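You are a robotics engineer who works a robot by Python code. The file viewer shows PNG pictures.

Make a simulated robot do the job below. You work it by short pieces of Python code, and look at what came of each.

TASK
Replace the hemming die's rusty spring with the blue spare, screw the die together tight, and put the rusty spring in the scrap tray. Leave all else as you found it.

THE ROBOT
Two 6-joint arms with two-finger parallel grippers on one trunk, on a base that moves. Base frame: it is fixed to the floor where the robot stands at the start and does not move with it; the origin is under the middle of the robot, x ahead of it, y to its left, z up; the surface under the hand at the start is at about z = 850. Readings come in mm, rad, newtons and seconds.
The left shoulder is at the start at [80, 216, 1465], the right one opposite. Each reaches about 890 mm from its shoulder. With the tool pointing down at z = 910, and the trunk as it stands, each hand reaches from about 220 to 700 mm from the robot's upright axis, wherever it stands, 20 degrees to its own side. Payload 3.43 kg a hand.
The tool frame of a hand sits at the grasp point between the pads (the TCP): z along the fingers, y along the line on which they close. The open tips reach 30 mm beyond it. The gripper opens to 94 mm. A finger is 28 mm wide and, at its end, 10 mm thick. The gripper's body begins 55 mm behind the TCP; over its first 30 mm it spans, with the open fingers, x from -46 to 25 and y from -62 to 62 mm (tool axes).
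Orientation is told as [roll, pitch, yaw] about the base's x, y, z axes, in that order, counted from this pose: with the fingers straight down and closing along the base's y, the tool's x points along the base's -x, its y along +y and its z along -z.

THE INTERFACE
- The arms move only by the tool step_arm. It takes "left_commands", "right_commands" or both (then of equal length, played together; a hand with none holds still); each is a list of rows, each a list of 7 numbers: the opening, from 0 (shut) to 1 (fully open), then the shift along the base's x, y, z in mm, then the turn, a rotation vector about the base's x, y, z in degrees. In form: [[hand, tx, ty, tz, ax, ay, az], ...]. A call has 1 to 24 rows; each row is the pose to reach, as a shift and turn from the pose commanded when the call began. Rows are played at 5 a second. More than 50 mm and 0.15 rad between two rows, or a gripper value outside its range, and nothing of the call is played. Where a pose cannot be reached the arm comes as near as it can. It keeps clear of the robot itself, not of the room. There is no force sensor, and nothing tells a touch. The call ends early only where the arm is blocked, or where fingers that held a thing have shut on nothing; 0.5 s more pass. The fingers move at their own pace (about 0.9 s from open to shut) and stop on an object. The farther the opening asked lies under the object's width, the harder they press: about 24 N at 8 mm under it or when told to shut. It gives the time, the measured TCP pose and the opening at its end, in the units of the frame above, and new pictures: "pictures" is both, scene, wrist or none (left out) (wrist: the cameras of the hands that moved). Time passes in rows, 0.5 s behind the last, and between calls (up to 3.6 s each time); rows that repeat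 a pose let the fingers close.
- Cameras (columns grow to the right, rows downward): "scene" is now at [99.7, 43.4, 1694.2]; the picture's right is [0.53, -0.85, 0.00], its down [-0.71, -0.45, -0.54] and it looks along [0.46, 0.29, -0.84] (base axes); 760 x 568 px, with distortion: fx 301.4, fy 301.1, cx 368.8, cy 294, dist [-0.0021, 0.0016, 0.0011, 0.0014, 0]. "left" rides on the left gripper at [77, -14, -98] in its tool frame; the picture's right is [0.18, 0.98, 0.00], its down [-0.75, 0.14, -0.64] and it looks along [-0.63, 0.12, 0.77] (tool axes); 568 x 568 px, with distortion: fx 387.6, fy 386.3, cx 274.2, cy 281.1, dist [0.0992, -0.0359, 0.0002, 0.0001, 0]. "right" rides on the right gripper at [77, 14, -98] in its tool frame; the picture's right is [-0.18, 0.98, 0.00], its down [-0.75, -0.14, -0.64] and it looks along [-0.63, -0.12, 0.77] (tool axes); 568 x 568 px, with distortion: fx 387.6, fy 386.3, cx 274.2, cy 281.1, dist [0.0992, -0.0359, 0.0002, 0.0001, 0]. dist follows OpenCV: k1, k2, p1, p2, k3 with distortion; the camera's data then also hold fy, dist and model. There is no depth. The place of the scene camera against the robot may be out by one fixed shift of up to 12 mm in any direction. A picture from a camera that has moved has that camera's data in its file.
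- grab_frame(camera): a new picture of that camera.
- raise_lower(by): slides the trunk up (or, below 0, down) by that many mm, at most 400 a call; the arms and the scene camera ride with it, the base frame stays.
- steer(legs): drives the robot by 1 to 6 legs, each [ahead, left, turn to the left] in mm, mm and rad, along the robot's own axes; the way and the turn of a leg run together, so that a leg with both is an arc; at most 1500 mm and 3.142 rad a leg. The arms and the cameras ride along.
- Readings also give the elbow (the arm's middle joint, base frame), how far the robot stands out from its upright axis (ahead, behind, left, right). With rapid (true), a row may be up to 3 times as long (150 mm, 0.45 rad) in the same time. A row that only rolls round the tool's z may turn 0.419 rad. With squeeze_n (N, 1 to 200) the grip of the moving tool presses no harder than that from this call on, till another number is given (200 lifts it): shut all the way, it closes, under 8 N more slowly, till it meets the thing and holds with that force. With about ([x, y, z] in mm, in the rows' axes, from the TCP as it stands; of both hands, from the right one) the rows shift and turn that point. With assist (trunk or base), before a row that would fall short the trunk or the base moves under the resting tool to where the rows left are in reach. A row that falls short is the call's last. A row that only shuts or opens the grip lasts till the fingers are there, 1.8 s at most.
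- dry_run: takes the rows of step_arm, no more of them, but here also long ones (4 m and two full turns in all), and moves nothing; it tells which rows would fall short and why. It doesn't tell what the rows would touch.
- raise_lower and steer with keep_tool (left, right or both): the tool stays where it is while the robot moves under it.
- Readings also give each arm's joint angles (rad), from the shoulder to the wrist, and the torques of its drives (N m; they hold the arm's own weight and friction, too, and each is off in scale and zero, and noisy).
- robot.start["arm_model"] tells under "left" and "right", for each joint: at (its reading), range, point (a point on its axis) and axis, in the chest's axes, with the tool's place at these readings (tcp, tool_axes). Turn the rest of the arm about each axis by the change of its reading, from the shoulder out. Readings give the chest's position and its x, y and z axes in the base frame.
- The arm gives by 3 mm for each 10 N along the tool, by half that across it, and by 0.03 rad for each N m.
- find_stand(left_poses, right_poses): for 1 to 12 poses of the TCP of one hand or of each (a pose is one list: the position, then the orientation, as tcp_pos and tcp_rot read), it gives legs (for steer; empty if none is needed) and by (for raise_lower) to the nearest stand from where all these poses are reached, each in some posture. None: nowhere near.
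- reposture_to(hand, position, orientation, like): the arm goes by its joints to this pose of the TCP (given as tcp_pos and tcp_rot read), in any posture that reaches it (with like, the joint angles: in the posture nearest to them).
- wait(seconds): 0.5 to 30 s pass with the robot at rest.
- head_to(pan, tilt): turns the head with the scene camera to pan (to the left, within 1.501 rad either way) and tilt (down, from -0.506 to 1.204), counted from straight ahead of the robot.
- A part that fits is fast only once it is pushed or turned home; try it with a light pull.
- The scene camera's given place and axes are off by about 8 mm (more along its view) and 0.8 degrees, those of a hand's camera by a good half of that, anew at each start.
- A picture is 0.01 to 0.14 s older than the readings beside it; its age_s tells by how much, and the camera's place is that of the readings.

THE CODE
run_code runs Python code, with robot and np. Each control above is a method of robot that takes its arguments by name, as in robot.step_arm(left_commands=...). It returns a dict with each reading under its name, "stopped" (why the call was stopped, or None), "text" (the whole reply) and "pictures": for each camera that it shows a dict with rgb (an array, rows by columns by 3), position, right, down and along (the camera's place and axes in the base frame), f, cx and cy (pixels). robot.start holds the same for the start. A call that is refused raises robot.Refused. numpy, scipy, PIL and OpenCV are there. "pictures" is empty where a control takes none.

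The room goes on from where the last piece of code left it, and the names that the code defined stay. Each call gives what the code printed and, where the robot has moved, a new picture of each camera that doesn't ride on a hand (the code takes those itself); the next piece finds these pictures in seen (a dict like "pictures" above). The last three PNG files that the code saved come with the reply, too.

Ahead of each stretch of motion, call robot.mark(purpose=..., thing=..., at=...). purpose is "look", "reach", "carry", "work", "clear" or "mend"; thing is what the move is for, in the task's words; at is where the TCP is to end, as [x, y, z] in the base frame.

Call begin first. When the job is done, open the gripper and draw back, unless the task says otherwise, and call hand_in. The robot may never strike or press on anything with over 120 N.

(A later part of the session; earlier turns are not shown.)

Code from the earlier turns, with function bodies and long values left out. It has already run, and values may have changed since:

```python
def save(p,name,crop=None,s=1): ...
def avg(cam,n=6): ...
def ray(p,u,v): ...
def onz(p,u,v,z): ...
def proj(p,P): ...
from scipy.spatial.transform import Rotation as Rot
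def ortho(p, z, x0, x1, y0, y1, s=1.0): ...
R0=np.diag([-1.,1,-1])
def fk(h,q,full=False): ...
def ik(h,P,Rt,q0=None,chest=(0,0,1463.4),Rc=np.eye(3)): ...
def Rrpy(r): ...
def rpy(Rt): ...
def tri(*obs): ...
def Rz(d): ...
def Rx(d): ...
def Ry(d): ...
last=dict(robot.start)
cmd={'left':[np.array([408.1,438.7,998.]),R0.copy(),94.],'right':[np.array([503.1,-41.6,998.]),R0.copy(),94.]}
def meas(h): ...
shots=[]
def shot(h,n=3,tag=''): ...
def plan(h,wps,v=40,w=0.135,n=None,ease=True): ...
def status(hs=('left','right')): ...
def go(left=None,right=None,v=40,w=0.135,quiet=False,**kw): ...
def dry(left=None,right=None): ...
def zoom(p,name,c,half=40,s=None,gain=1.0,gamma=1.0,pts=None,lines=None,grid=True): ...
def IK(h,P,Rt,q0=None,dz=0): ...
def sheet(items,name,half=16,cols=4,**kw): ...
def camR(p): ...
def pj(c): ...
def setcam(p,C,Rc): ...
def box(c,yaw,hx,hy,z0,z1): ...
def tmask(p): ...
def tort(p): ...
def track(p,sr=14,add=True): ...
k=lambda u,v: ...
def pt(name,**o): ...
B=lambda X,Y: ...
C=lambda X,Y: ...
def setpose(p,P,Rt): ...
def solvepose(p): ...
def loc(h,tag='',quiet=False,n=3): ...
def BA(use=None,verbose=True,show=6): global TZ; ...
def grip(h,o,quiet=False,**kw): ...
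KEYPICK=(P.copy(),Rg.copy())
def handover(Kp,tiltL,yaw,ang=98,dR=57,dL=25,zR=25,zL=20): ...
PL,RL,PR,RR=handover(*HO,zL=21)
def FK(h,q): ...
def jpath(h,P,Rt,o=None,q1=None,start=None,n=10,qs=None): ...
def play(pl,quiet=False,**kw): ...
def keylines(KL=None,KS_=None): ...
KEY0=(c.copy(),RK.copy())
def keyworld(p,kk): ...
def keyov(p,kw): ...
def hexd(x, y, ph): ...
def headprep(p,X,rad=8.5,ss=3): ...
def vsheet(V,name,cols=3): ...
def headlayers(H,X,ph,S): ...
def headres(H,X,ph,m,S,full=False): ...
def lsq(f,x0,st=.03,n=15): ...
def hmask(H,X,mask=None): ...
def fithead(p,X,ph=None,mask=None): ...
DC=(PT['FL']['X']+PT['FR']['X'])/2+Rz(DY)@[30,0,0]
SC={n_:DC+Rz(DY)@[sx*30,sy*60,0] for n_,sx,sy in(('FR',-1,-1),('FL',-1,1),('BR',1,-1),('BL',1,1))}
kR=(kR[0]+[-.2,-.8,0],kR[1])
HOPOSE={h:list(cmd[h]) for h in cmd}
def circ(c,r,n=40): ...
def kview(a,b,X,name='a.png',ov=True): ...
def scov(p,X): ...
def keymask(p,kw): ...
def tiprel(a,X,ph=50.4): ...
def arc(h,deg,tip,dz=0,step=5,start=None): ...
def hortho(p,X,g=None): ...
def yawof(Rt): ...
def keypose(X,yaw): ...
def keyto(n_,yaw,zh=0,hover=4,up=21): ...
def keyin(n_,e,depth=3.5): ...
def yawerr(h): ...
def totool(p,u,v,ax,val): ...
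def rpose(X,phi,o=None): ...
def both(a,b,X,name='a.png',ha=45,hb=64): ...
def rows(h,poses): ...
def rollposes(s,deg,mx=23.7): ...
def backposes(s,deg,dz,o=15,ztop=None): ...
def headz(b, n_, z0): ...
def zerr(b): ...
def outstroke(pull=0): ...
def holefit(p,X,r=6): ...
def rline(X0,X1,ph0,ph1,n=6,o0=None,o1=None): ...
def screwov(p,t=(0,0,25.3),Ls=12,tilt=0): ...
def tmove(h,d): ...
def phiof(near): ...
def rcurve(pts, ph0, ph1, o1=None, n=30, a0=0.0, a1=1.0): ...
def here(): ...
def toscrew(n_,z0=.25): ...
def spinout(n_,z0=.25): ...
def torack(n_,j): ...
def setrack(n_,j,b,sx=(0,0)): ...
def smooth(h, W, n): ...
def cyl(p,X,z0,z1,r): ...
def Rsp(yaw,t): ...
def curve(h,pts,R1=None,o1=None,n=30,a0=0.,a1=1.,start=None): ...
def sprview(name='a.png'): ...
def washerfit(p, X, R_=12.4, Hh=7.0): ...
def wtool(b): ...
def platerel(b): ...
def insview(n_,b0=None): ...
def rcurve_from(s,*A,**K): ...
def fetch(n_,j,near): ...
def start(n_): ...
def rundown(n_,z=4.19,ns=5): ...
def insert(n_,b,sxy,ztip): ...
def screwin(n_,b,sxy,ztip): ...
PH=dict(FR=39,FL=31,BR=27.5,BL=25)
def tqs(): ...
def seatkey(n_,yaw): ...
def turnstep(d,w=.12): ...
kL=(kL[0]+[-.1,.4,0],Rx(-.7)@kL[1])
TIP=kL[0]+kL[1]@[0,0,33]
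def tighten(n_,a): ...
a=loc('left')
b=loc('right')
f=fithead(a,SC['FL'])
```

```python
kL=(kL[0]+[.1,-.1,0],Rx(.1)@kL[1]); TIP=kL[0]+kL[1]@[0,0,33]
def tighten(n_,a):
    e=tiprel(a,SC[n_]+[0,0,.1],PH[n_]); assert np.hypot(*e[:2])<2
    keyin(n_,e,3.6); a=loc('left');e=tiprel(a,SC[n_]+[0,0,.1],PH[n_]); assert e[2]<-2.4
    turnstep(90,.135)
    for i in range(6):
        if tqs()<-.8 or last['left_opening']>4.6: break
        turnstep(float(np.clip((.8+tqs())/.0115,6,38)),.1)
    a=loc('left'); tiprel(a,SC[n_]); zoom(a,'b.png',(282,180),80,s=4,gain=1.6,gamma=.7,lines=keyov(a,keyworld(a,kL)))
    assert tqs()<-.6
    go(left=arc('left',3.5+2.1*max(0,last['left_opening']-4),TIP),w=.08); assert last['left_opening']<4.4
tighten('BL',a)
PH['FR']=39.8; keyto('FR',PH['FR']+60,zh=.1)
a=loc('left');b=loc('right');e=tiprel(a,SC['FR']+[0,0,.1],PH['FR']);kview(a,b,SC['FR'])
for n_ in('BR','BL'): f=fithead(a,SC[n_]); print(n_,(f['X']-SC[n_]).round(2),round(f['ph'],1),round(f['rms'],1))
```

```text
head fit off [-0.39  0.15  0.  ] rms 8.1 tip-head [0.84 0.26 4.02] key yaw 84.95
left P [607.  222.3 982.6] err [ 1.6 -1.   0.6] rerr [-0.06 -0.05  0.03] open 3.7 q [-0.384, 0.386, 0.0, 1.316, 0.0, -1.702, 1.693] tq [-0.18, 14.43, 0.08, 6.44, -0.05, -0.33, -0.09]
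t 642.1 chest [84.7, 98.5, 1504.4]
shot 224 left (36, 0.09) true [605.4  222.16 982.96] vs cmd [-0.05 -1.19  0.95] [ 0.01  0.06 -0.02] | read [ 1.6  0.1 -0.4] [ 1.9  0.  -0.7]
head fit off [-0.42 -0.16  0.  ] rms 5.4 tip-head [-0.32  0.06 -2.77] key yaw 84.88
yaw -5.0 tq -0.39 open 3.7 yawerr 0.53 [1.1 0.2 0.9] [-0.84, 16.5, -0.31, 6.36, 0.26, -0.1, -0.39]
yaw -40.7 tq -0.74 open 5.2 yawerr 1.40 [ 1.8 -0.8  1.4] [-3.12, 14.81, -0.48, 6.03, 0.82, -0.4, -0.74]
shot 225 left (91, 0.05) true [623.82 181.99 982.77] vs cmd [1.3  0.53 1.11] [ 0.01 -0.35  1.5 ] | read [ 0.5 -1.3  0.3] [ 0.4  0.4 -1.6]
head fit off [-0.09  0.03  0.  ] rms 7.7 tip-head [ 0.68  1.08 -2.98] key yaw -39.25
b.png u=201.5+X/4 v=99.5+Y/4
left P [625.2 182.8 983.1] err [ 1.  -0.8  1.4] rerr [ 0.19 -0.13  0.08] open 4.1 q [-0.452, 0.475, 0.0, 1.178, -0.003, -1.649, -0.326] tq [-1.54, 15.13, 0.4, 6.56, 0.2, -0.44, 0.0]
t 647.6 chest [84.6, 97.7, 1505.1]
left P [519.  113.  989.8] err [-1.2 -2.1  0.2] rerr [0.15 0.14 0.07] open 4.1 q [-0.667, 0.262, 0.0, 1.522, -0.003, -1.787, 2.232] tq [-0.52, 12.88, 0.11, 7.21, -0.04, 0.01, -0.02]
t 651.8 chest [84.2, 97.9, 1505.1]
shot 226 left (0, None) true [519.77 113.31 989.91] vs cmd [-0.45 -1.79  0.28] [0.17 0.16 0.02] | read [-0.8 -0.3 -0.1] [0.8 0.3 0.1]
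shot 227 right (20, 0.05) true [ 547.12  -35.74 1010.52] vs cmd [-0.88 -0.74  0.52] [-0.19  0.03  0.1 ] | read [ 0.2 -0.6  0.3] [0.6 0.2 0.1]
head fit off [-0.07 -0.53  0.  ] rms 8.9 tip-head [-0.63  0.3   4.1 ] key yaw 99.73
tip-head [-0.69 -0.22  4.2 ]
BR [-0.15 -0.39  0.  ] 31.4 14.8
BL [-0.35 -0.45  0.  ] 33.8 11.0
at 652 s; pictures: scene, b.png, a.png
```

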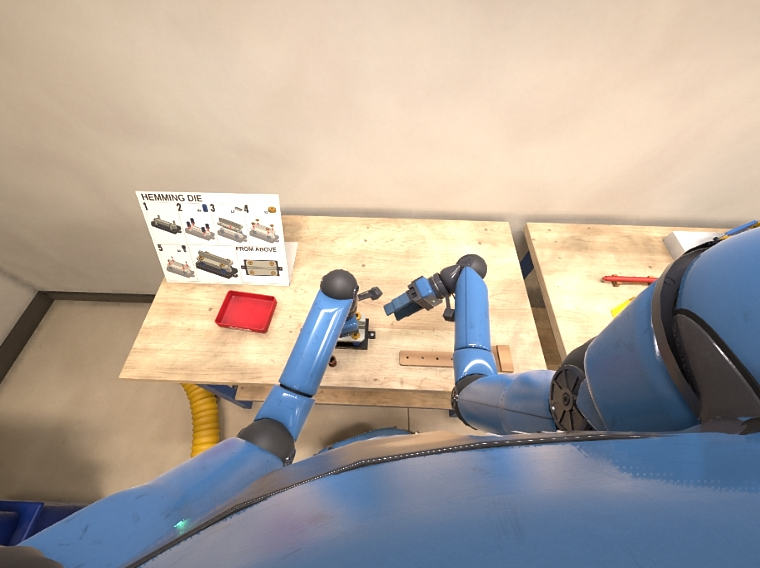

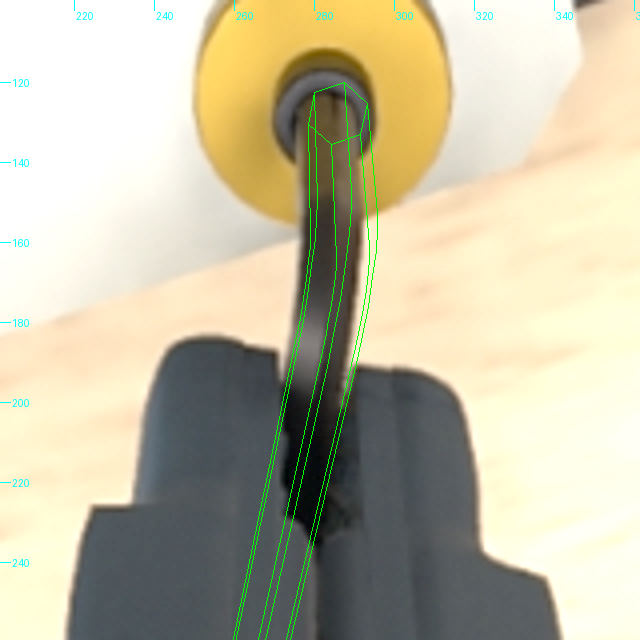

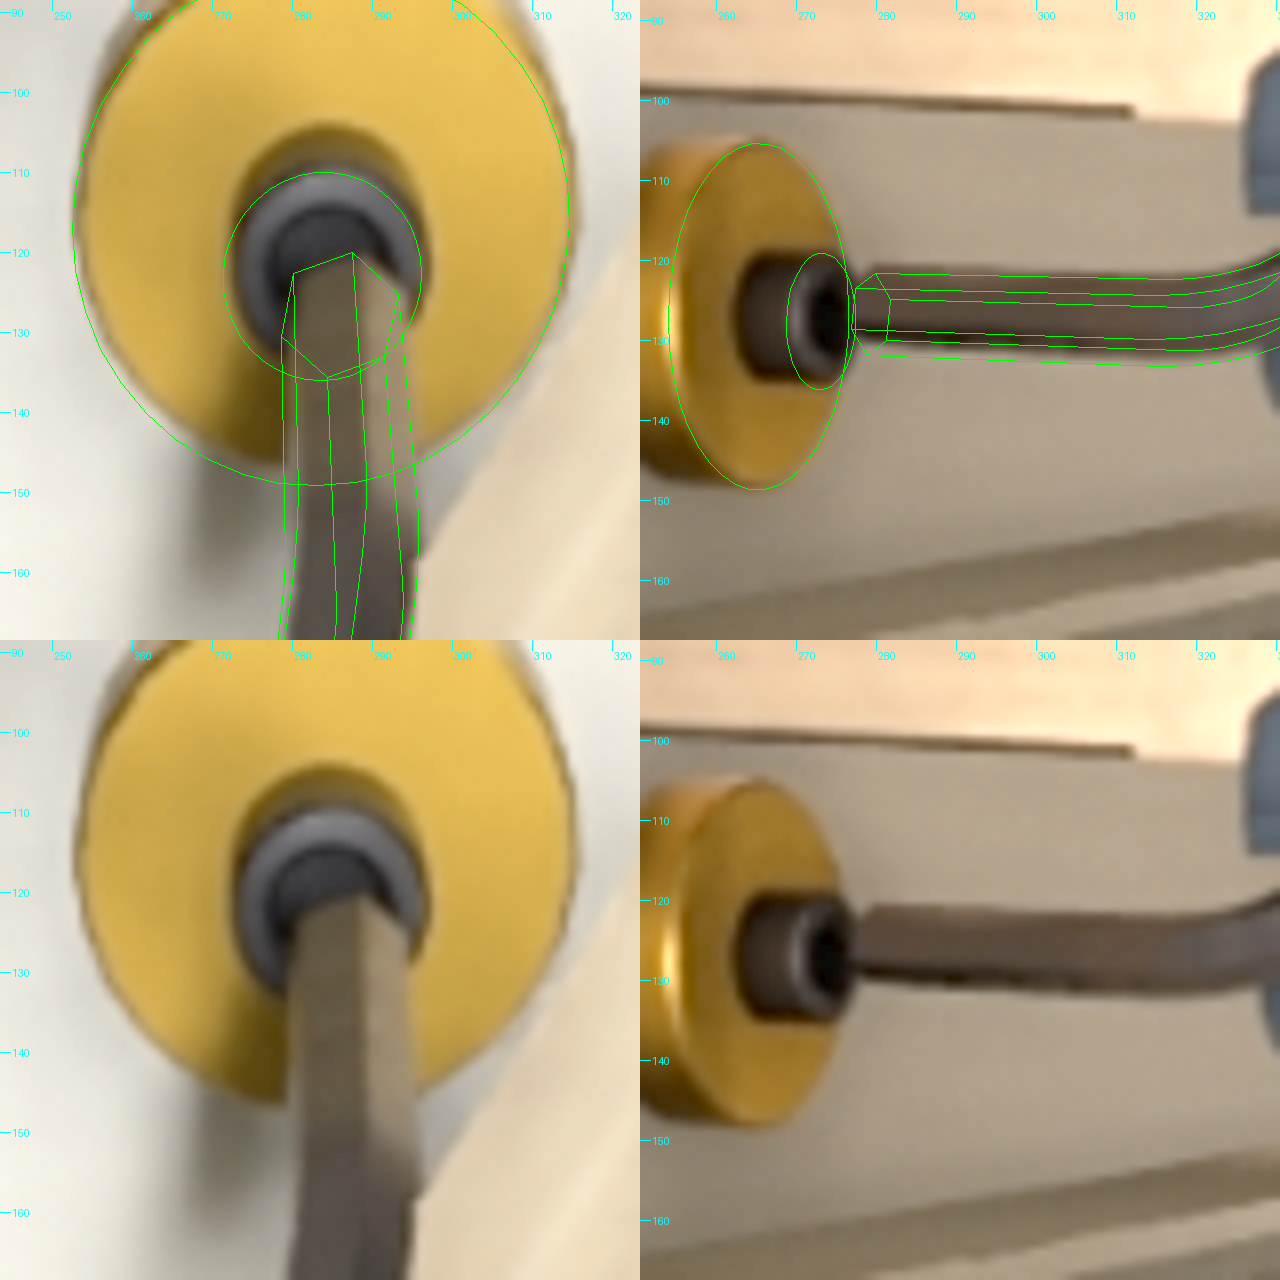

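```python
kL=(kL[0]+[0,.1,0],Rx(-.4)@kL[1]); TIP=kL[0]+kL[1]@[0,0,33]
tighten('FR',a)
HL=HOPOSE['left']; HR=HOPOSE['right']; P=cmd['left'][0]
robot.mark(purpose='carry',thing='hex key',at=HL[0].round().tolist())
go(left=[(P+[0,0,8],None,None),(P+[0,0,28],None,None)],v=10,quiet=True)
a=loc('left'); save(a,'l.png',s=1.8)
for n_ in SC:
    uv=proj(a,SC[n_])[0]
    if (uv>20).all() and (uv<548).all(): f=fithead(a,SC[n_]); print(n_,(f['X']-SC[n_]).round(2),round(f['ph'],1),round(f['rms'],1))
b=loc('right'); vsheet([np.asarray(zoom(p,None,proj(p,DC+[0,-30,-20])[0],107,s=3,gain=1.3,gamma=.8)) for p in(shots[19],b)],'a.png',2)
```

```text
head fit off [-0.1  -0.47  0.  ] rms 9.7 tip-head [-0.92  0.19  4.1 ] key yaw 99.73
left P [522.1 114.4 983.6] err [ 1.1 -0.6  1.7] rerr [ 0.38  0.18 -0.1 ] open 4.1 q [-0.665, 0.264, 0.0, 1.497, -0.003, -1.765, 2.229] tq [-0.46, 13.13, 0.22, 6.76, -0.07, 0.21, 0.0]
t 653.1 chest [84.2, 97.9, 1505.1]
shot 228 left (0, None) true [521.99 114.38 983.19] vs cmd [ 1.04 -0.57  1.27] [ 0.3   0.19 -0.14] | read [0.1 0.  0.4] [-0.1 -0.  -0.4]
head fit off [0.87 1.02 0.  ] rms 6.6 tip-head [ 0.23 -0.11 -2.68] key yaw 99.56
yaw 9.8 tq -0.47 open 4.2 yawerr 0.68 [ 0.5 -0.8  0.7] [-2.01, 16.52, 0.21, 7.16, 0.51, 0.69, -0.47]
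yaw -18.9 tq -0.66 open 4.4 yawerr 1.08 [ 0.1 -0.3  0. ] [-1.52, 15.66, -0.04, 7.3, 0.58, 0.49, -0.66]
yaw -31.1 tq -0.79 open 6.5 yawerr 1.39 [1.  0.9 0.9] [-3.89, 15.76, 0.13, 7.12, 1.71, 0.4, -0.79]
shot 229 left (95, 0.03) true [547.64  78.1  982.61] vs cmd [1.09 1.66 1.04] [ 0.38 -0.06  1.37] | read [-0.  -0.8 -0.1] [ 0.9 -0.2 -0.2]
head fit off [0.03 0.03 0.  ] rms 11.7 tip-head [ 1.11  2.67 -2.96] key yaw -29.79
b.png u=201.5+X/4 v=99.5+Y/4
left P [548.8  79.  983.7] err [ 0.5 -0.9  2.1] rerr [ 0.14  0.19 -0.26] open 4.0 q [-0.7, 0.384, 0.0, 1.319, 0.0, -1.707, 0.134] tq [-0.39, 15.16, 0.28, 7.25, 0.2, 0.27, -0.02]
t 659.9 chest [84.4, 98.1, 1504.6]
shot 230 left (134, 0.03) true [ 548.69   79.15 1010.  ] vs cmd [ 0.34 -0.74  0.44] [-0.09 -0.14 -0.01] | read [-0.9  0.2 -0.5] [ 0.1 -0.1 -0.7]
FR [-0.08  0.02  0.  ] 44.6 8.8
BR [-0.8  -2.15  0.  ] 43.6 9.0
BL [-0.08 -0.01  0.  ] 34.8 6.3
shot 231 right (20, 0.05) true [ 547.4   -35.58 1010.17] vs cmd [-0.6  -0.58  0.17] [-0.19  0.02  0.09] | read [-0.2  0.5 -0.1] [0.7 0.1 0.2]
at 661 s; pictures: scene, b.png, l.png, a.png
```

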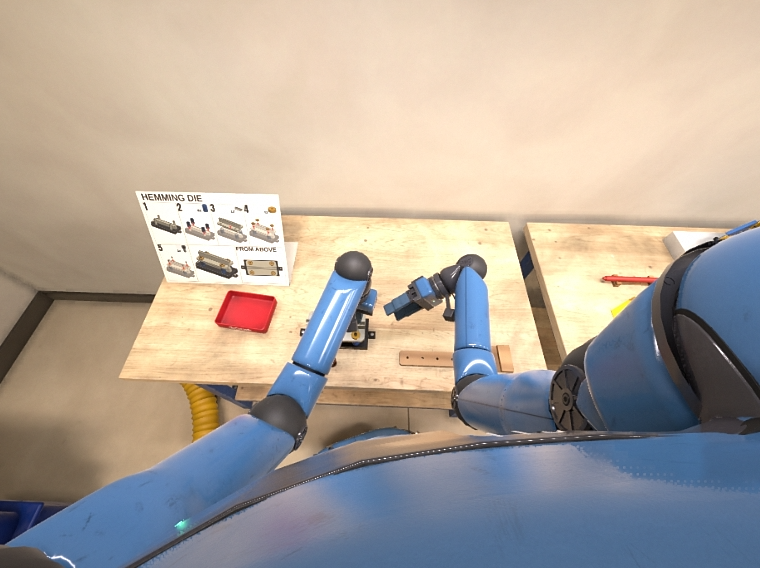

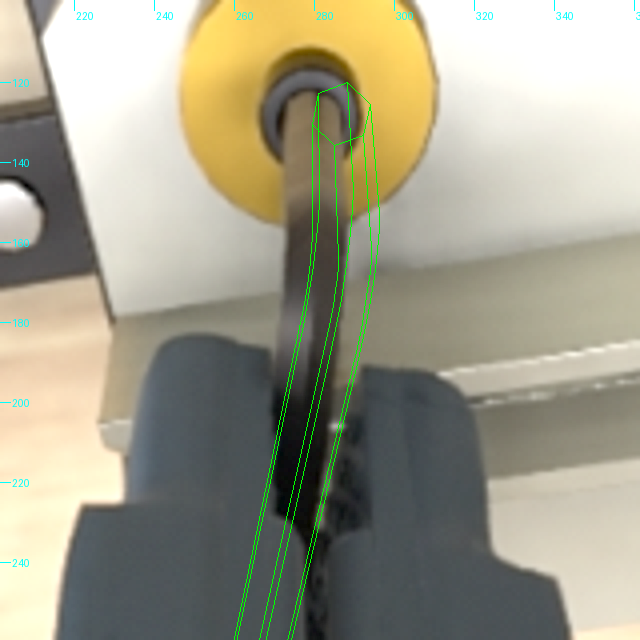

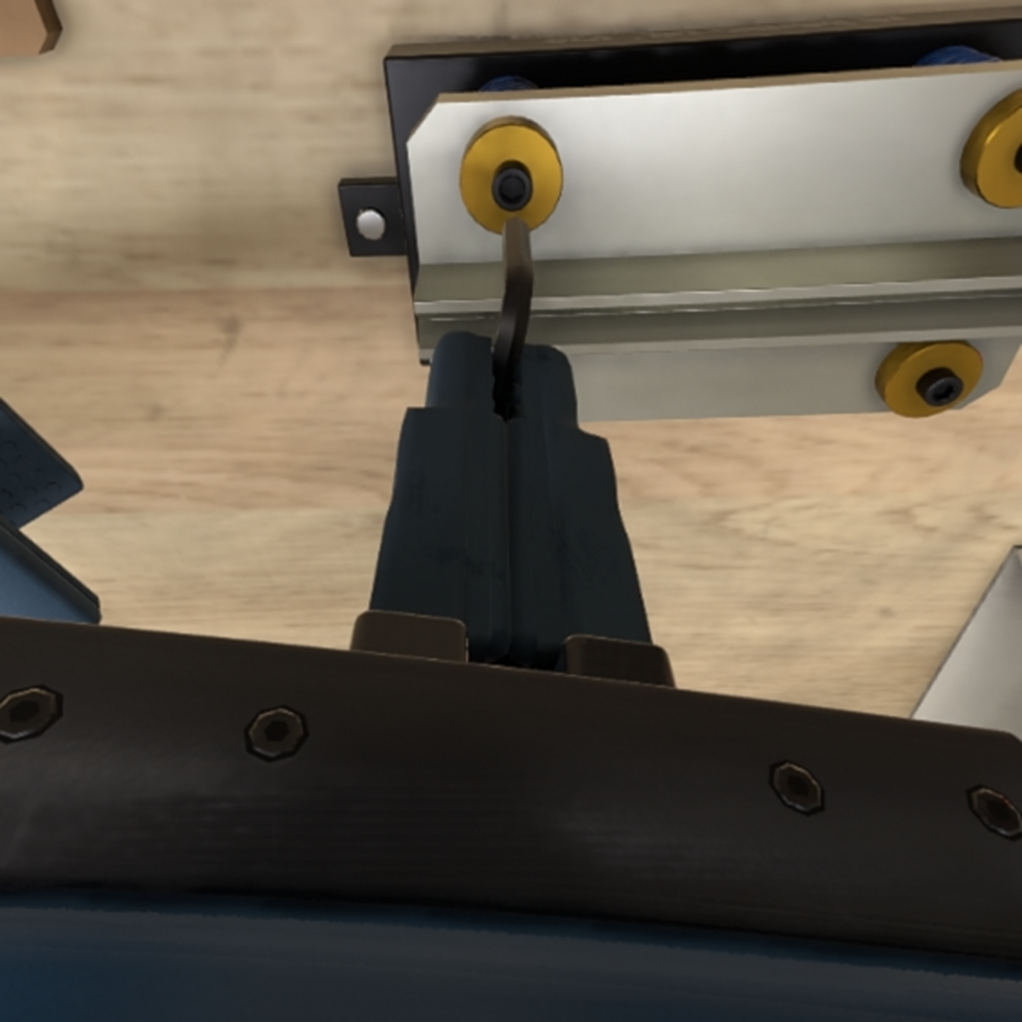

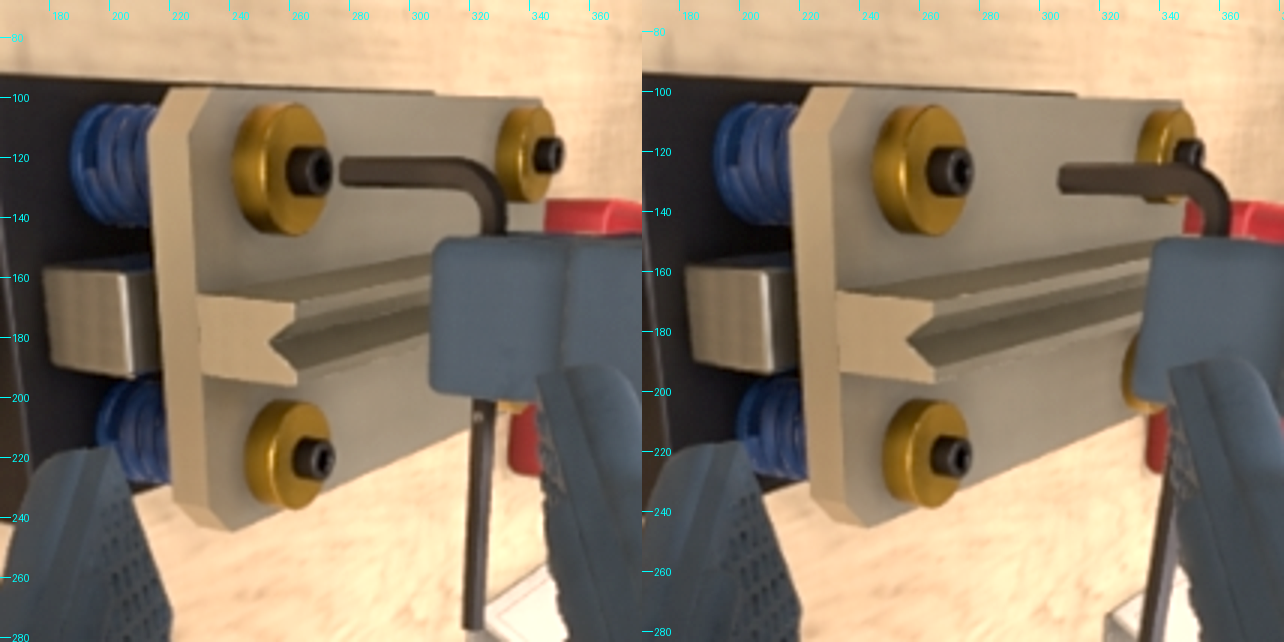

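```python
status()
import inspect
print(cmd)
print(HL,HR,KEYPICK,KEY0,kL,kR)
p=robot.grab_frame(camera='scene')['pictures']['scene']
save(p,'s.png')
```

```text
left P [ 547.8   79.3 1009.5] err [-0.5 -0.6 -0.1] rerr [-0.13 -0.01  0.09] open 4.0 q [-0.7, 0.384, 0.0, 1.405, 0.002, -1.787, 0.136] tq [-0.74, 15.79, -0.12, 6.74, -0.13, -0.09, 0.0]
right P [ 547.2  -35.1 1010.1] err [-0.8 -0.1  0.1] rerr [-0.25  0.01  0.08] open 50.8 q [0.449, 0.101, 0.0, 1.499, 0.97, -1.965, -0.225] tq [0.44, 9.35, 0.38, 6.06, 1.05, -0.17, -0.15]
{'left': [array([ 548.345,   79.884, 1009.565]), array([[-0.925,  0.38 ,  0.   ],
       [ 0.38 ,  0.925,  0.   ],
       [ 0.   ,  0.   , -1.   ]]), 0.0], 'right': [array([ 548.,  -35., 1010.]), array([[-0.985, -0.092, -0.147],
       [-0.174,  0.522,  0.835],
       [-0.   ,  0.848, -0.53 ]]), 50.0]}
[array([ 501.208,   49.734, 1018.235]), array([[-0.986, -0.133,  0.103],
       [-0.168,  0.754, -0.635],
       [ 0.007, -0.643, -0.766]]), 0] [array([ 539.816,   19.019, 1012.748]), array([[-0.985, -0.092, -0.147],
       [-0.174,  0.522,  0.835],
       [ 0.   ,  0.848, -0.53 ]]), 0.0] (array([ 419.589, -290.743,  888.452]), array([[-0.22 , -0.966, -0.136],
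       [-0.976,  0.218,  0.03 ],
       [ 0.   ,  0.139, -0.99 ]])) (array([ 403.521, -347.09 ,  865.901]), array([[-0.221,  0.   ,  0.975],
       [-0.975,  0.   , -0.221],
       [-0.   , -1.   ,  0.   ]])) (array([25.427,  0.023, 23.132]), array([[ 1.   , -0.002, -0.   ],
       [ 0.002,  1.   ,  0.009],
       [ 0.   , -0.009,  1.   ]])) (array([57.347,  0.387, 24.539]), array([[ 1.   , -0.002,  0.001],
       [ 0.001, -0.14 , -0.99 ],
       [ 0.002,  0.99 , -0.14 ]]))
at 661 s; pictures: s.png
```

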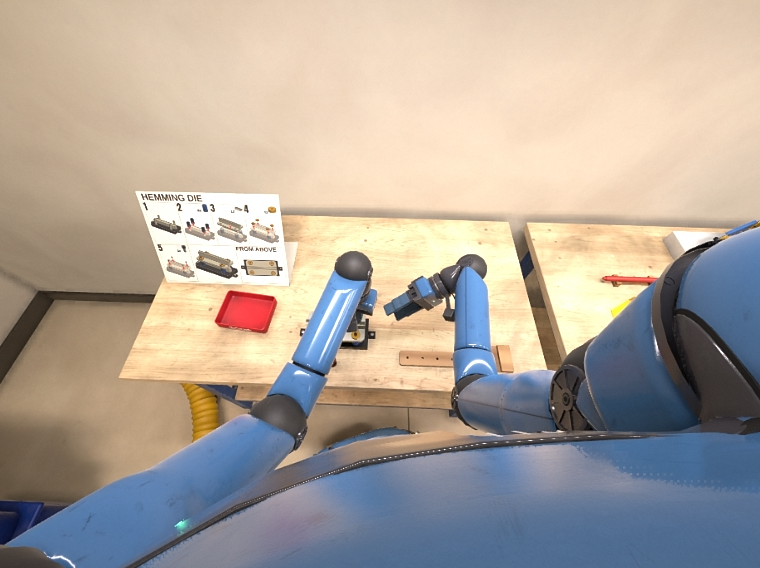

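```python
a=(HL[0]+HL[1]@kL[0],HL[1]@kL[1]); b=(HR[0]+HR[1]@kR[0],HR[1]@kR[1])
print(a,b, Rot.from_matrix(a[1]@b[1].T).as_rotvec(degrees=True))
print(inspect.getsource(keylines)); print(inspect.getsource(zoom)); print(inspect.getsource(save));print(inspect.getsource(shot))
pl=loc('left'); pr=loc('right')
kw=keyworld(pl,kL)
print(kw)
print([l.round(0) for l in keyov(pl,kw)][:2])
save(pl,'l.png'); save(pr,'r.png')
```

```text
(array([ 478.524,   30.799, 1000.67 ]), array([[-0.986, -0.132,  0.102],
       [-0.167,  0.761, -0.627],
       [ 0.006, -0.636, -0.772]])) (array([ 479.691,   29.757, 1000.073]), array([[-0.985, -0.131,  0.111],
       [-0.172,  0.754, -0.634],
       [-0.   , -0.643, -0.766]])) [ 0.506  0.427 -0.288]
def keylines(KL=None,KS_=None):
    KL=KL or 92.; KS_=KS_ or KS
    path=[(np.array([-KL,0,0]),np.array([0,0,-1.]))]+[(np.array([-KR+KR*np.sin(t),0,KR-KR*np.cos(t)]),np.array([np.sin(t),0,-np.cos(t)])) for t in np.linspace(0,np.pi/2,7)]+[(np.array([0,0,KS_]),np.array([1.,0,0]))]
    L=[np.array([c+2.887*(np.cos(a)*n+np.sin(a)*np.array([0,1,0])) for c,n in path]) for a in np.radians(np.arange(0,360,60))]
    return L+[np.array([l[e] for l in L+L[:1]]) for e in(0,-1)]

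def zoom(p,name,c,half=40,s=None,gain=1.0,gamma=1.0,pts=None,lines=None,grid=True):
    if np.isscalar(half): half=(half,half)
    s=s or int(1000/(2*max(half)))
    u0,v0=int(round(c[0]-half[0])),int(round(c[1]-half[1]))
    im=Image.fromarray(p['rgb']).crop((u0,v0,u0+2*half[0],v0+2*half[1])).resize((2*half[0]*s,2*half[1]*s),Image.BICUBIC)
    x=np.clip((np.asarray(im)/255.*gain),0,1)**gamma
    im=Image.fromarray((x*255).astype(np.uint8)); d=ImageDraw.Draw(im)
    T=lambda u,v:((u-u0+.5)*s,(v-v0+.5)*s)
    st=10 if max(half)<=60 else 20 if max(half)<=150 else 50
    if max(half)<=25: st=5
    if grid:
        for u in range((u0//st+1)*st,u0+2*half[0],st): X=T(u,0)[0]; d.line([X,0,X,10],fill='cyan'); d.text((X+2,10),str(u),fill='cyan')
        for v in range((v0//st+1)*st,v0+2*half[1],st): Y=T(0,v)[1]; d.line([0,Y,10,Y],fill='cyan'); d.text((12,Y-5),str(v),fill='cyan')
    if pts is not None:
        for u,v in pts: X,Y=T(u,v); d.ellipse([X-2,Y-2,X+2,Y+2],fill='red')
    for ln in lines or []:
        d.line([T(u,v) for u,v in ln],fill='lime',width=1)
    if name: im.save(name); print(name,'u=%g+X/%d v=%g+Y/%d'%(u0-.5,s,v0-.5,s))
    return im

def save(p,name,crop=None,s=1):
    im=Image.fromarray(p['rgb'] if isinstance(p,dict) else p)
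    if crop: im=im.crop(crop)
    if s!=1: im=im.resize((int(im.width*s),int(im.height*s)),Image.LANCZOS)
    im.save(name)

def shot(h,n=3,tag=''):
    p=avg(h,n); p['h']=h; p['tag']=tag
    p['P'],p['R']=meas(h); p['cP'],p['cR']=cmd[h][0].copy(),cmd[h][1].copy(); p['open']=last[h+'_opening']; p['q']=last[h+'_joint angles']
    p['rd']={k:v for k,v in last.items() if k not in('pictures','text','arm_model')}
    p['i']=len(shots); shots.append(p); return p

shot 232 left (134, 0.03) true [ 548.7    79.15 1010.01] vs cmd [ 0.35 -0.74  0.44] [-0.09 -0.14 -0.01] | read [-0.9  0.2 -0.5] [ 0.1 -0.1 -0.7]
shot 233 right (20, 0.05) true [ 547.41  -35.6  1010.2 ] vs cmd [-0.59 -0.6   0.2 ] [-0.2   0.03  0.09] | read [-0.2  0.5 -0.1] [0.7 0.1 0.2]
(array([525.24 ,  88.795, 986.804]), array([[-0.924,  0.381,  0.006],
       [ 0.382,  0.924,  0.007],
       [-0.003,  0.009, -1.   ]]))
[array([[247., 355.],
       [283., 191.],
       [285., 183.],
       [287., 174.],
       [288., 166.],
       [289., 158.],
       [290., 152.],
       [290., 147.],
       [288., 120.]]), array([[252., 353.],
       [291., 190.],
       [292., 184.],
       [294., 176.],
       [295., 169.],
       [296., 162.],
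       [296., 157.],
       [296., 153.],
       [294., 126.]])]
at 661 s; pictures: l.png, r.png
```

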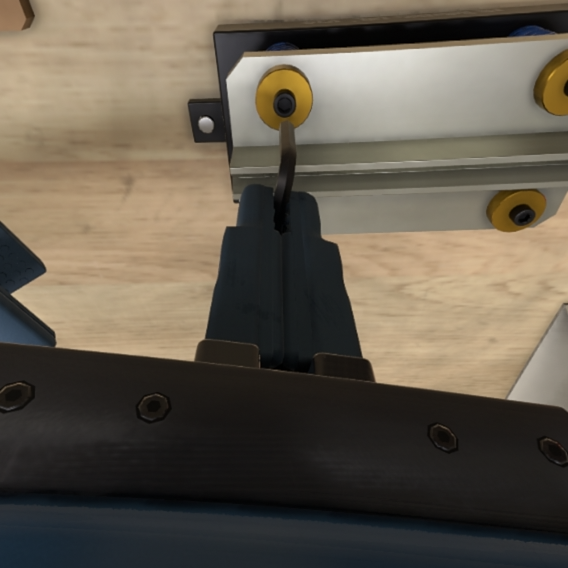

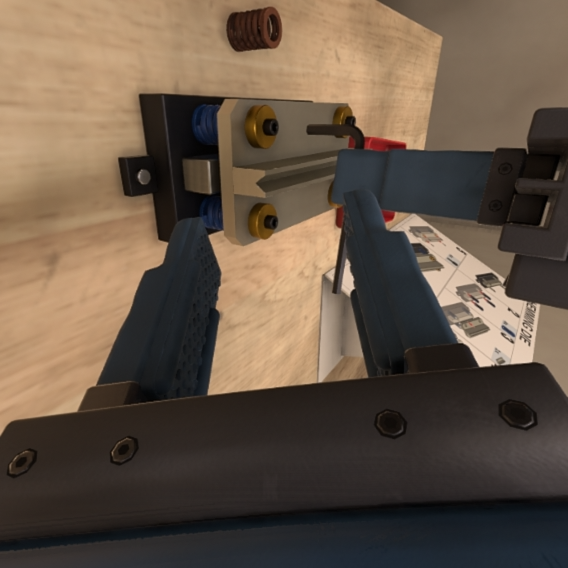

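```python
pre=HR[0]-30*RR[:,2]
robot.mark(purpose='carry',thing='hex key, back to the right hand',at=[float(x) for x in HL[0]])
go(left=[(HL[0],HL[1],0)],right=[(pre,RR,20)],v=30,w=0.13)
pl=loc('left'); pr=loc('right')
kw=keyworld(pl,kL); print(kw)
print('key in right tool frame now',pr['Rt'].T@(kw[0]-pr['Pt']),pr['Rt'].T@kw[1])
zoom(pr,'r.png',(284,200),(200,200),s=2,gain=1.4,gamma=.8,lines=keyov(pr,kw)); zoom(pl,'l.png',(284,200),(200,200),s=2,gain=1.4,gamma=.8,lines=keyov(pl,kw))
```

```text
left P [ 501.6   49.  1017.9] err [ 0.4 -0.7 -0.3] rerr [-0.08 -0.17 -0.05] open 4.0 q [-0.562, 0.079, 0.0, 1.698, 0.593, -1.396, 0.567] tq [-0.57, 10.29, 0.25, 7.33, 0.6, 0.36, 0.01]
right P [ 542.5   -7.7 1027.7] err [-1.7 -1.7 -0.9] rerr [-0.27  0.13  0.08] open 21.7 q [0.379, 0.068, 0.0, 1.599, 1.002, -1.944, -0.122] tq [0.64, 9.08, 0.42, 6.15, 1.14, -0.09, -0.1]
t 663.1 chest [84.6, 97.7, 1504.9]
shot 234 left (91, 0.05) true [ 502.05   49.46 1017.93] vs cmd [ 0.84 -0.28 -0.3 ] [-0.07 -0.13 -0.09] | read [-0.5 -0.5 -0. ] [-0.1 -0.8  0.4]
shot 235 right (16, 0.08) true [ 542.96   -7.25 1028.95] vs cmd [-1.28 -1.21  0.3 ] [-0.3   0.15  0.07] | read [-0.5 -0.5 -1.2] [0.7 1.9 1. ]
(array([ 479.376,   30.537, 1000.338]), array([[-0.986, -0.13 ,  0.103],
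       [-0.165,  0.76 , -0.629],
       [ 0.003, -0.637, -0.771]]))
key in right tool frame now [55.896  1.442 56.231] [[ 1.    -0.007  0.006]
 [ 0.005 -0.127 -0.992]
 [ 0.008  0.992 -0.127]]
r.png u=83.5+X/2 v=-0.5+Y/2
l.png u=83.5+X/2 v=-0.5+Y/2
at 663 s; pictures: scene, r.png, l.png
```

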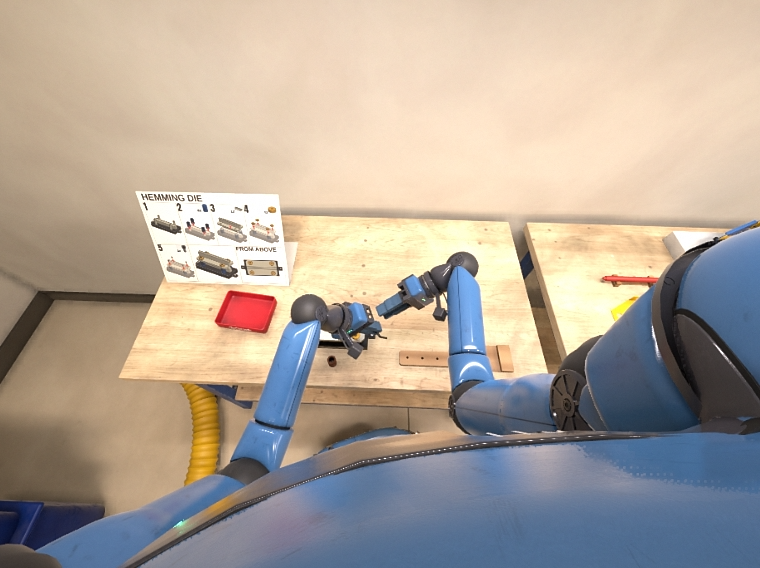

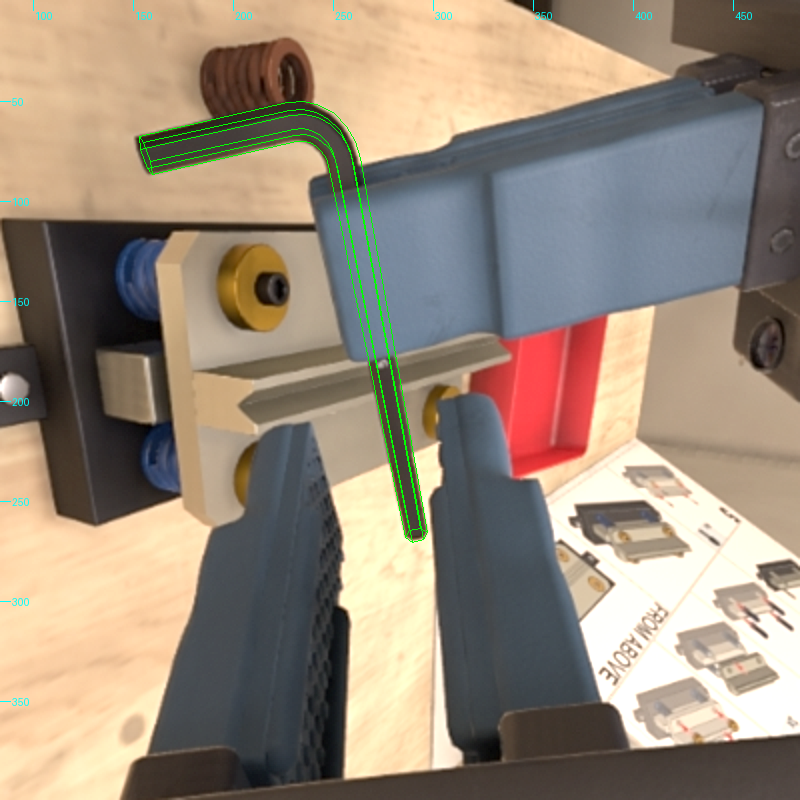

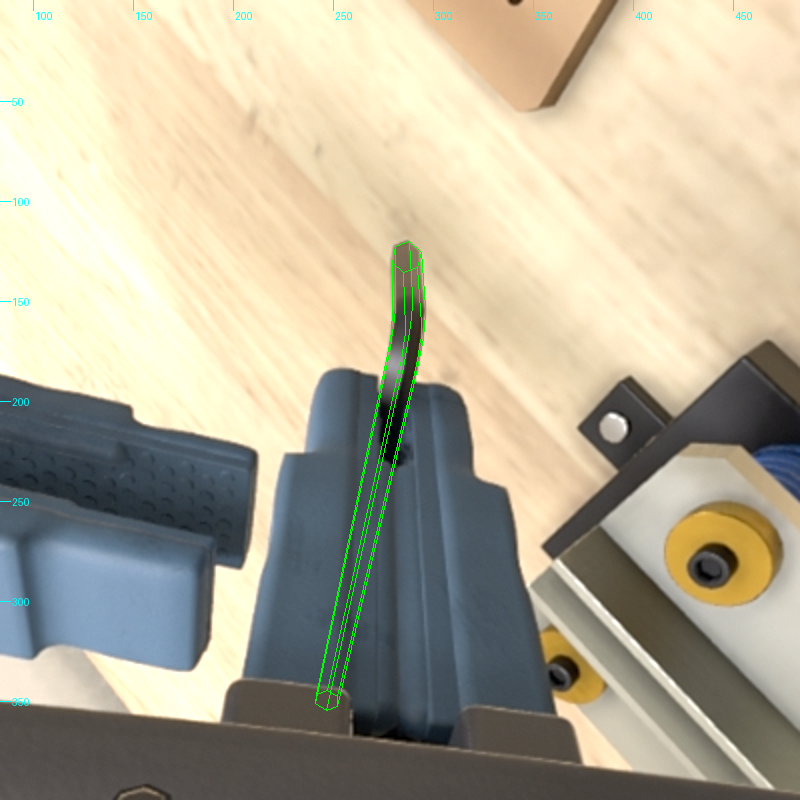

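```python
T=tmove('right',[-1.4,0.8,31.6])
robot.mark(purpose='reach',thing='hex key',at=[float(x) for x in T])
go(right=[(T,None,18)],v=20)
pr=loc('right'); pl=loc('left')
kw=keyworld(pl,kL)
print('key in right tool frame now',pr['Rt'].T@(kw[0]-pr['Pt']),pr['Rt'].T@kw[1])
zoom(pr,'r.png',(284,200),(200,200),s=2,gain=1.4,gamma=.8,lines=keyov(pr,kw))
```

```text
right P [ 539.6   20.9 1013.6] err [-1.3 -0.1  1. ] rerr [-0.19  0.32  0.03] open 18.8 q [0.307, 0.047, 0.0, 1.574, 0.997, -1.861, -0.122] tq [1.09, 8.84, 0.01, 6.08, 1.13, -0.1, -0.15]
t 664.1 chest [84.4, 97.6, 1504.9]
shot 236 right (14, 0.09) true [ 539.36   20.61 1013.23] vs cmd [-1.52 -0.41  0.65] [-0.24  0.2   0.17] | read [0.2 0.3 0.4] [-1.   0.8 -1. ]
shot 237 left (90, 0.03) true [ 502.01   49.19 1017.95] vs cmd [ 0.8  -0.54 -0.28] [ 0.03 -0.07 -0.02] | read [-0.6 -0.4  0. ] [-0.2 -0.7  0.4]
key in right tool frame now [57.32  -0.38  24.015] [[ 1.    -0.008  0.006]
 [ 0.005 -0.126 -0.992]
 [ 0.009  0.992 -0.126]]
r.png u=83.5+X/2 v=-0.5+Y/2
at 664 s; pictures: scene, r.png
```

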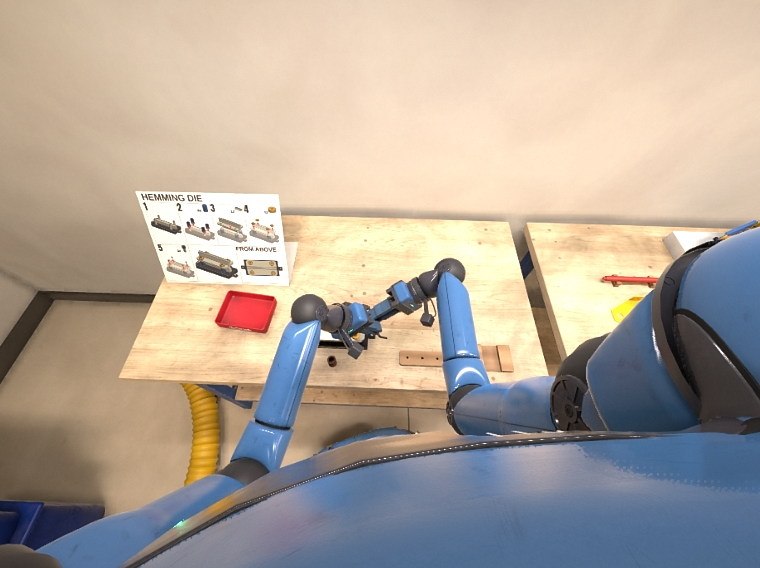

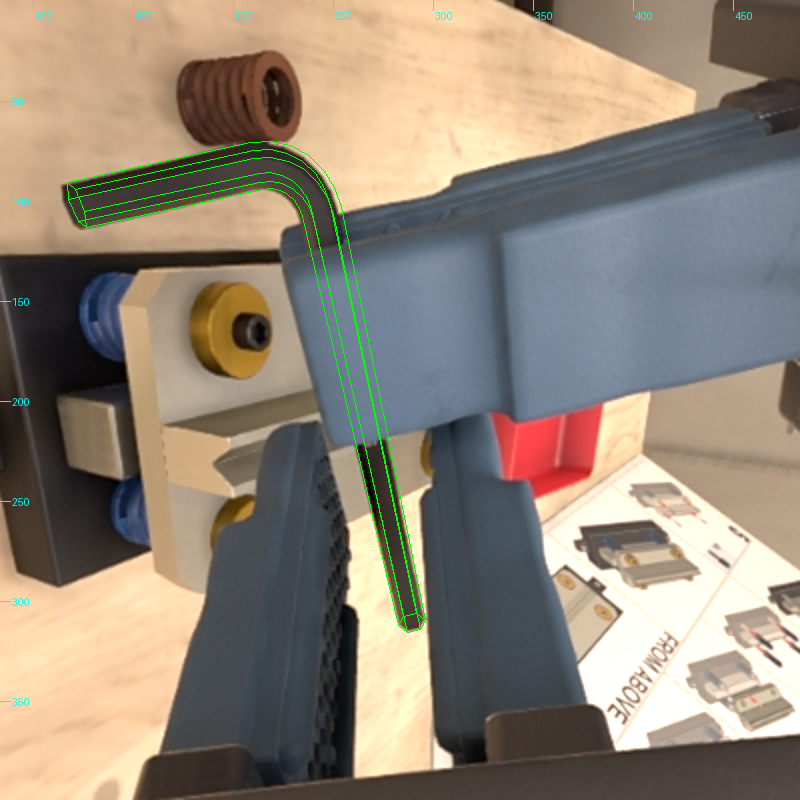

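```python
play({'right':[(tmove('right',[0,-0.6,0]),cmd['right'][1],0)]*3},squeeze_n=200)
print(last['right_opening'])
pr=loc('right')
zoom(pr,'r.png',(284,200),(200,200),s=2,gain=1.4,gamma=.8,lines=keyov(pr,keyworld(pr,kR)))
# plan next moves
Wd=jpath('right',KEYPICK[0]+[0,0,50],KEYPICK[1],0,q1=np.array([0.848,-0.099,0,1.641,-0.063,-1.669,-2.025]),n=14)
for P,Rm,o in Wd: 
    k=(P+Rm@kR[0],Rm@kR[1]); print(P.round(0),Rm[:,2].round(2),'corner',k[0].round(0),'tip',(k[0]+33*k[1][:,2]).round(0),'end',(k[0]-92*k[1][:,0]).round(0),'cam',(P+Rm@np.array([77,14,-98])).round(0))
print([ (s['i'],s['cP'].round(0),round(float(np.degrees(np.arctan2(-s['cR'][1,0],-s['cR'][0,0]))),1),s['open']) for s in shots if s['h']=='left' and np.linalg.norm(s['cP'][:2]-[475,165])<25])
```

```text
right P [ 539.8   19.7 1013.5] err [-1.1 -1.   1.4] rerr [-0.17  0.2   0.14] open 4.7 q [0.307, 0.049, 0.0, 1.571, 0.997, -1.861, -0.126] tq [0.5, 9.21, 0.46, 6.14, 1.24, 0.03, -0.1]
t 665.3 chest [84.5, 97.8, 1504.9]
4.7
shot 238 right (16, 0.08) true [ 539.5    20.3  1012.79] vs cmd [-1.44 -0.41  0.72] [-0.26  0.11  0.23] | read [ 0.3 -0.6  0.7] [-0.7  1.3 -0. ]
r.png u=83.5+X/2 v=-0.5+Y/2
[ 542.   -0. 1001.] [-0.11  0.8  -0.59] corner [483.   8. 981.] tip [490. -15. 958.] end [573.  26. 990.] cam [ 475.  -87. 1063.]
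[541. -22. 990.] [-0.08  0.76 -0.65] corner [484. -18. 964.] tip [494. -41. 943.] end [572.   5. 980.] cam [ 472. -107. 1051.]
[539. -45. 980.] [-0.06  0.71 -0.7 ] corner [485. -45. 949.] tip [498. -69. 931.] end [569. -16. 971.] cam [ 469. -129. 1040.]
[536. -68. 971.] [-0.04  0.66 -0.75] corner [484. -73. 936.] tip [500. -98. 920.] end [565. -38. 963.] cam [ 465. -152. 1031.]
[531. -91. 963.] [-0.02  0.6  -0.8 ] corner [ 483. -102.  925.] tip [ 501. -127.  912.] end [559. -61. 954.] cam [ 461. -175. 1024.]
[ 525. -115.  956.] [-0.01  0.54 -0.84] corner [ 480. -132.  916.] tip [ 500. -156.  906.] end [552. -83. 947.] cam [ 457. -199. 1019.]
[ 517. -138.  950.] [-0.    0.48 -0.88] corner [ 475. -161.  909.] tip [ 498. -184.  902.] end [ 542. -106.  939.] cam [ 452. -223. 1016.]
[ 508. -162.  945.] [-0.    0.41 -0.91] corner [ 469. -191.  905.] tip [ 494. -212.  900.] end [ 530. -128.  933.] cam [ 447. -246. 1014.]
[ 497. -185.  941.] [-0.01  0.35 -0.94] corner [ 462. -220.  902.] tip [ 488. -240.  899.] end [ 517. -150.  927.] cam [ 441. -269. 1015.]
[ 484. -208.  938.] [-0.02  0.28 -0.96] corner [ 453. -248.  901.] tip [ 481. -265.  900.] end [ 502. -173.  922.] cam [ 434. -291. 1017.]
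[ 470. -230.  936.] [-0.04  0.21 -0.98] corner [ 442. -275.  902.] tip [ 472. -290.  902.] end [ 485. -194.  918.] cam [ 427. -312. 1021.]
[ 455. -251.  936.] [-0.07  0.15 -0.99] corner [ 431. -300.  905.] tip [ 461. -313.  906.] end [ 466. -216.  916.] cam [ 419. -331. 1025.]
[ 438. -272.  936.] [-0.1   0.09 -0.99] corner [ 418. -324.  909.] tip [ 449. -334.  910.] end [ 446. -236.  914.] cam [ 411. -349. 1031.]
[ 420. -291.  938.] [-0.14  0.03 -0.99] corner [ 403. -346.  914.] tip [ 435. -353.  914.] end [ 424. -256.  914.] cam [ 402. -366. 1037.]
[]
at 665 s; pictures: scene, r.png
```

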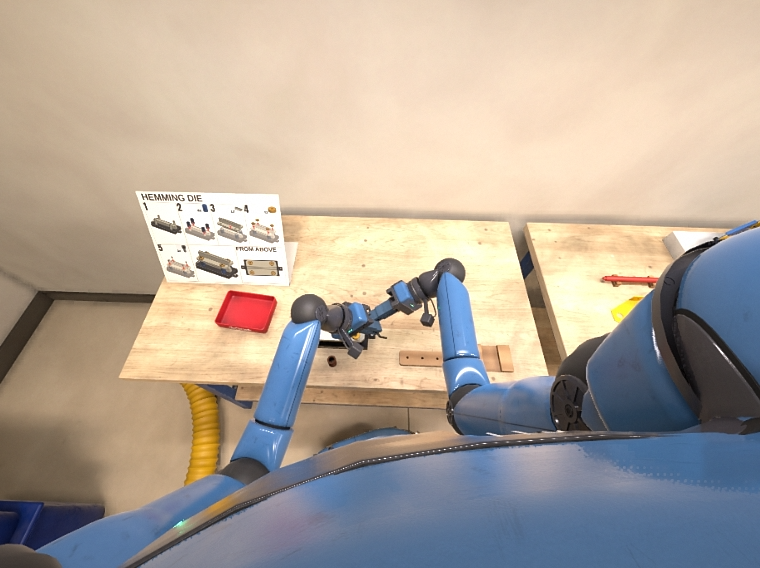

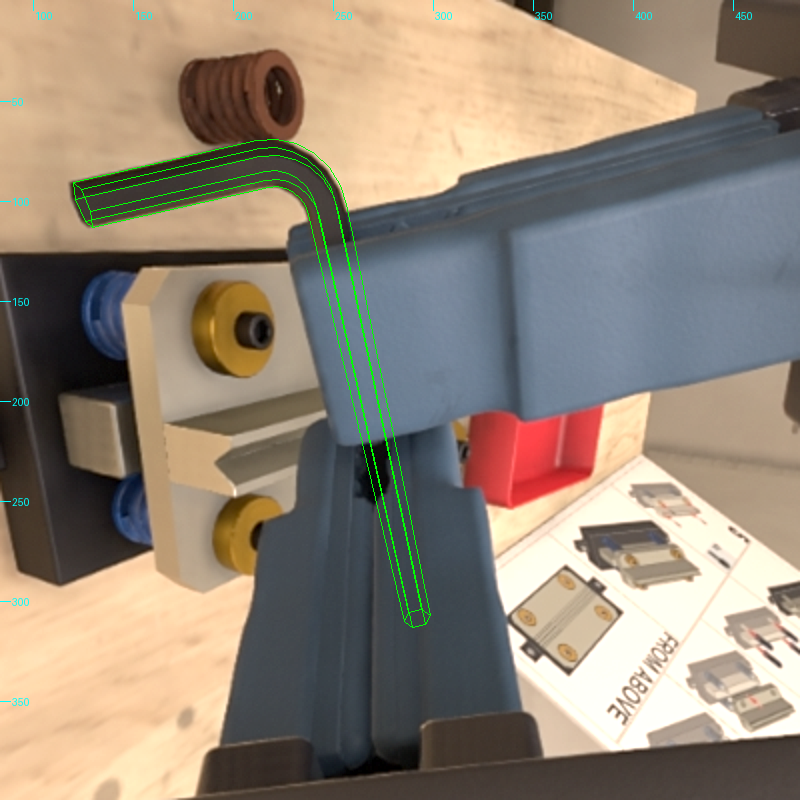

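```python
RL=Rz(-10)@R0
back=tmove('left',[0,0,-32])
WL=curve('left',[tmove('left',[0,0,-50]),[478,150,1045],[474.2,165.8,945]],R1=RL,o1=42,a0=.3,a1=.9,start=(cmd['left'][0],cmd['left'][1],20))
WR=[(P+[0,0,12*np.sin(np.pi*(i+1)/14)],Rm,0) for i,(P,Rm,o) in enumerate(jpath('right',KEYPICK[0]+[1,-0.7,36],KEYPICK[1],0,q1=np.array([0.848,-0.099,0,1.641,-0.063,-1.669,-2.025]),n=14))]
robot.mark(purpose='clear',thing='hex key',at=[float(x) for x in cmd['left'][0]])
grip('left',20)
PL=plan('left',WL,n=20); PR=plan('right',WR,n=18)
PR=[tuple(cmd['right'])]*2+PR
for a,b in zip(PL,PR): print(a[0].round(0),round(a[2]),b[0].round(0))
print(max(Rot.from_matrix(PR[i+1][1]@PR[i][1].T).magnitude() for i in range(19)),max(Rot.from_matrix(PL[i+1][1]@PL[i][1].T).magnitude() for i in range(19)))
assert last['right_opening']>3.5
robot.mark(purpose='carry',thing='hex key to its rest (left hand reaches for the rusty spring)',at=[float(x) for x in PR[-1][0]])
play({'left':PL,'right':PR})
pl=loc('left'); pr=loc('right')
zoom(pr,'r.png',(284,200),(200,200),s=2,gain=1.2,gamma=.9,lines=keyov(pr,keyworld(pr,kR))+keyov(pr,KEY0))
zoom(pl,'l.png',(284,200),(200,200),s=2,gain=1.2,gamma=.9,lines=cyl(pl,[474.4,164.8],849.7,883.5,12.3))
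```

```text
left P [ 500.8   49.4 1017.3] err [-0.4 -0.3 -0.9] rerr [-0.1  -0.06 -0.17] open 19.9 q [-0.562, 0.077, 0.0, 1.7, 0.592, -1.398, 0.569] tq [-1.14, 9.98, 0.18, 7.66, 0.58, 0.42, -0.04]
t 666.1 chest [84.5, 97.8, 1504.9]
[ 500.   55. 1024.] 20 [ 541.   21. 1012.]
[ 498.   66. 1034.] 20 [ 541.   21. 1012.]
[ 496.   78. 1043.] 20 [ 541.   13. 1008.]
[ 493.   90. 1048.] 21 [ 542.   -3. 1001.]
[ 491.   99. 1051.] 22 [542. -20. 994.]
[ 489.  109. 1051.] 23 [540. -38. 987.]
[ 486.  119. 1050.] 25 [538. -56. 981.]
[ 484.  129. 1045.] 26 [535. -74. 974.]
[ 482.  136. 1037.] 28 [531. -93. 968.]
[ 480.  142. 1028.] 29 [ 526. -113.  962.]
[ 479.  147. 1018.] 31 [ 520. -132.  956.]
[ 478.  151. 1008.] 32 [ 512. -152.  951.]
[477. 154. 999.] 34 [ 504. -172.  946.]
[476. 157. 990.] 35 [ 494. -192.  941.]
[476. 159. 981.] 36 [ 483. -212.  937.]
[475. 161. 973.] 38 [ 471. -231.  933.]
[475. 162. 965.] 39 [ 457. -250.  929.]
[475. 163. 959.] 41 [ 442. -268.  927.]
[474. 165. 951.] 42 [ 427. -285.  925.]
[474. 166. 945.] 42 [ 421. -291.  924.]
0.09368443354666348 0.051277328663759274
left P [475.2 165.3 945.4] err [ 1.  -0.5  0.4] rerr [ 0.1  -0.08  0.2 ] open 41.1 q [-0.604, 0.075, 0.0, 1.625, -0.002, -1.7, 0.257] tq [-0.28, 9.36, 0.0, 6.99, 0.03, 0.01, 0.0]
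right P [ 419.8 -292.1  925.7] err [-0.8 -0.7  1.2] rerr [-0.14  0.11  0.05] open 4.7 q [0.85, -0.112, 0.0, 1.761, -0.065, -1.773, -2.033] tq [0.59, 6.85, 0.22, 6.5, 0.08, -0.08, -0.07]
t 670.7 chest [84.5, 97.8, 1504.9]
shot 239 left (15, 0.15) true [474.8  165.15 945.21] vs cmd [ 0.6  -0.65  0.21] [ 0.13 -0.02  0.15] | read [0.4 0.2 0.2] [ 1.  -0.2 -0.6]
shot 240 right (22, 0.03) true [ 419.19 -292.1   925.3 ] vs cmd [-1.4  -0.65  0.84] [-0.11  0.06  0.03] | read [ 0.6 -0.   0.4] [ 0.3 -0.8 -0.6]
r.png u=83.5+X/2 v=-0.5+Y/2
l.png u=83.5+X/2 v=-0.5+Y/2
at 671 s; pictures: scene, r.png, l.png
```

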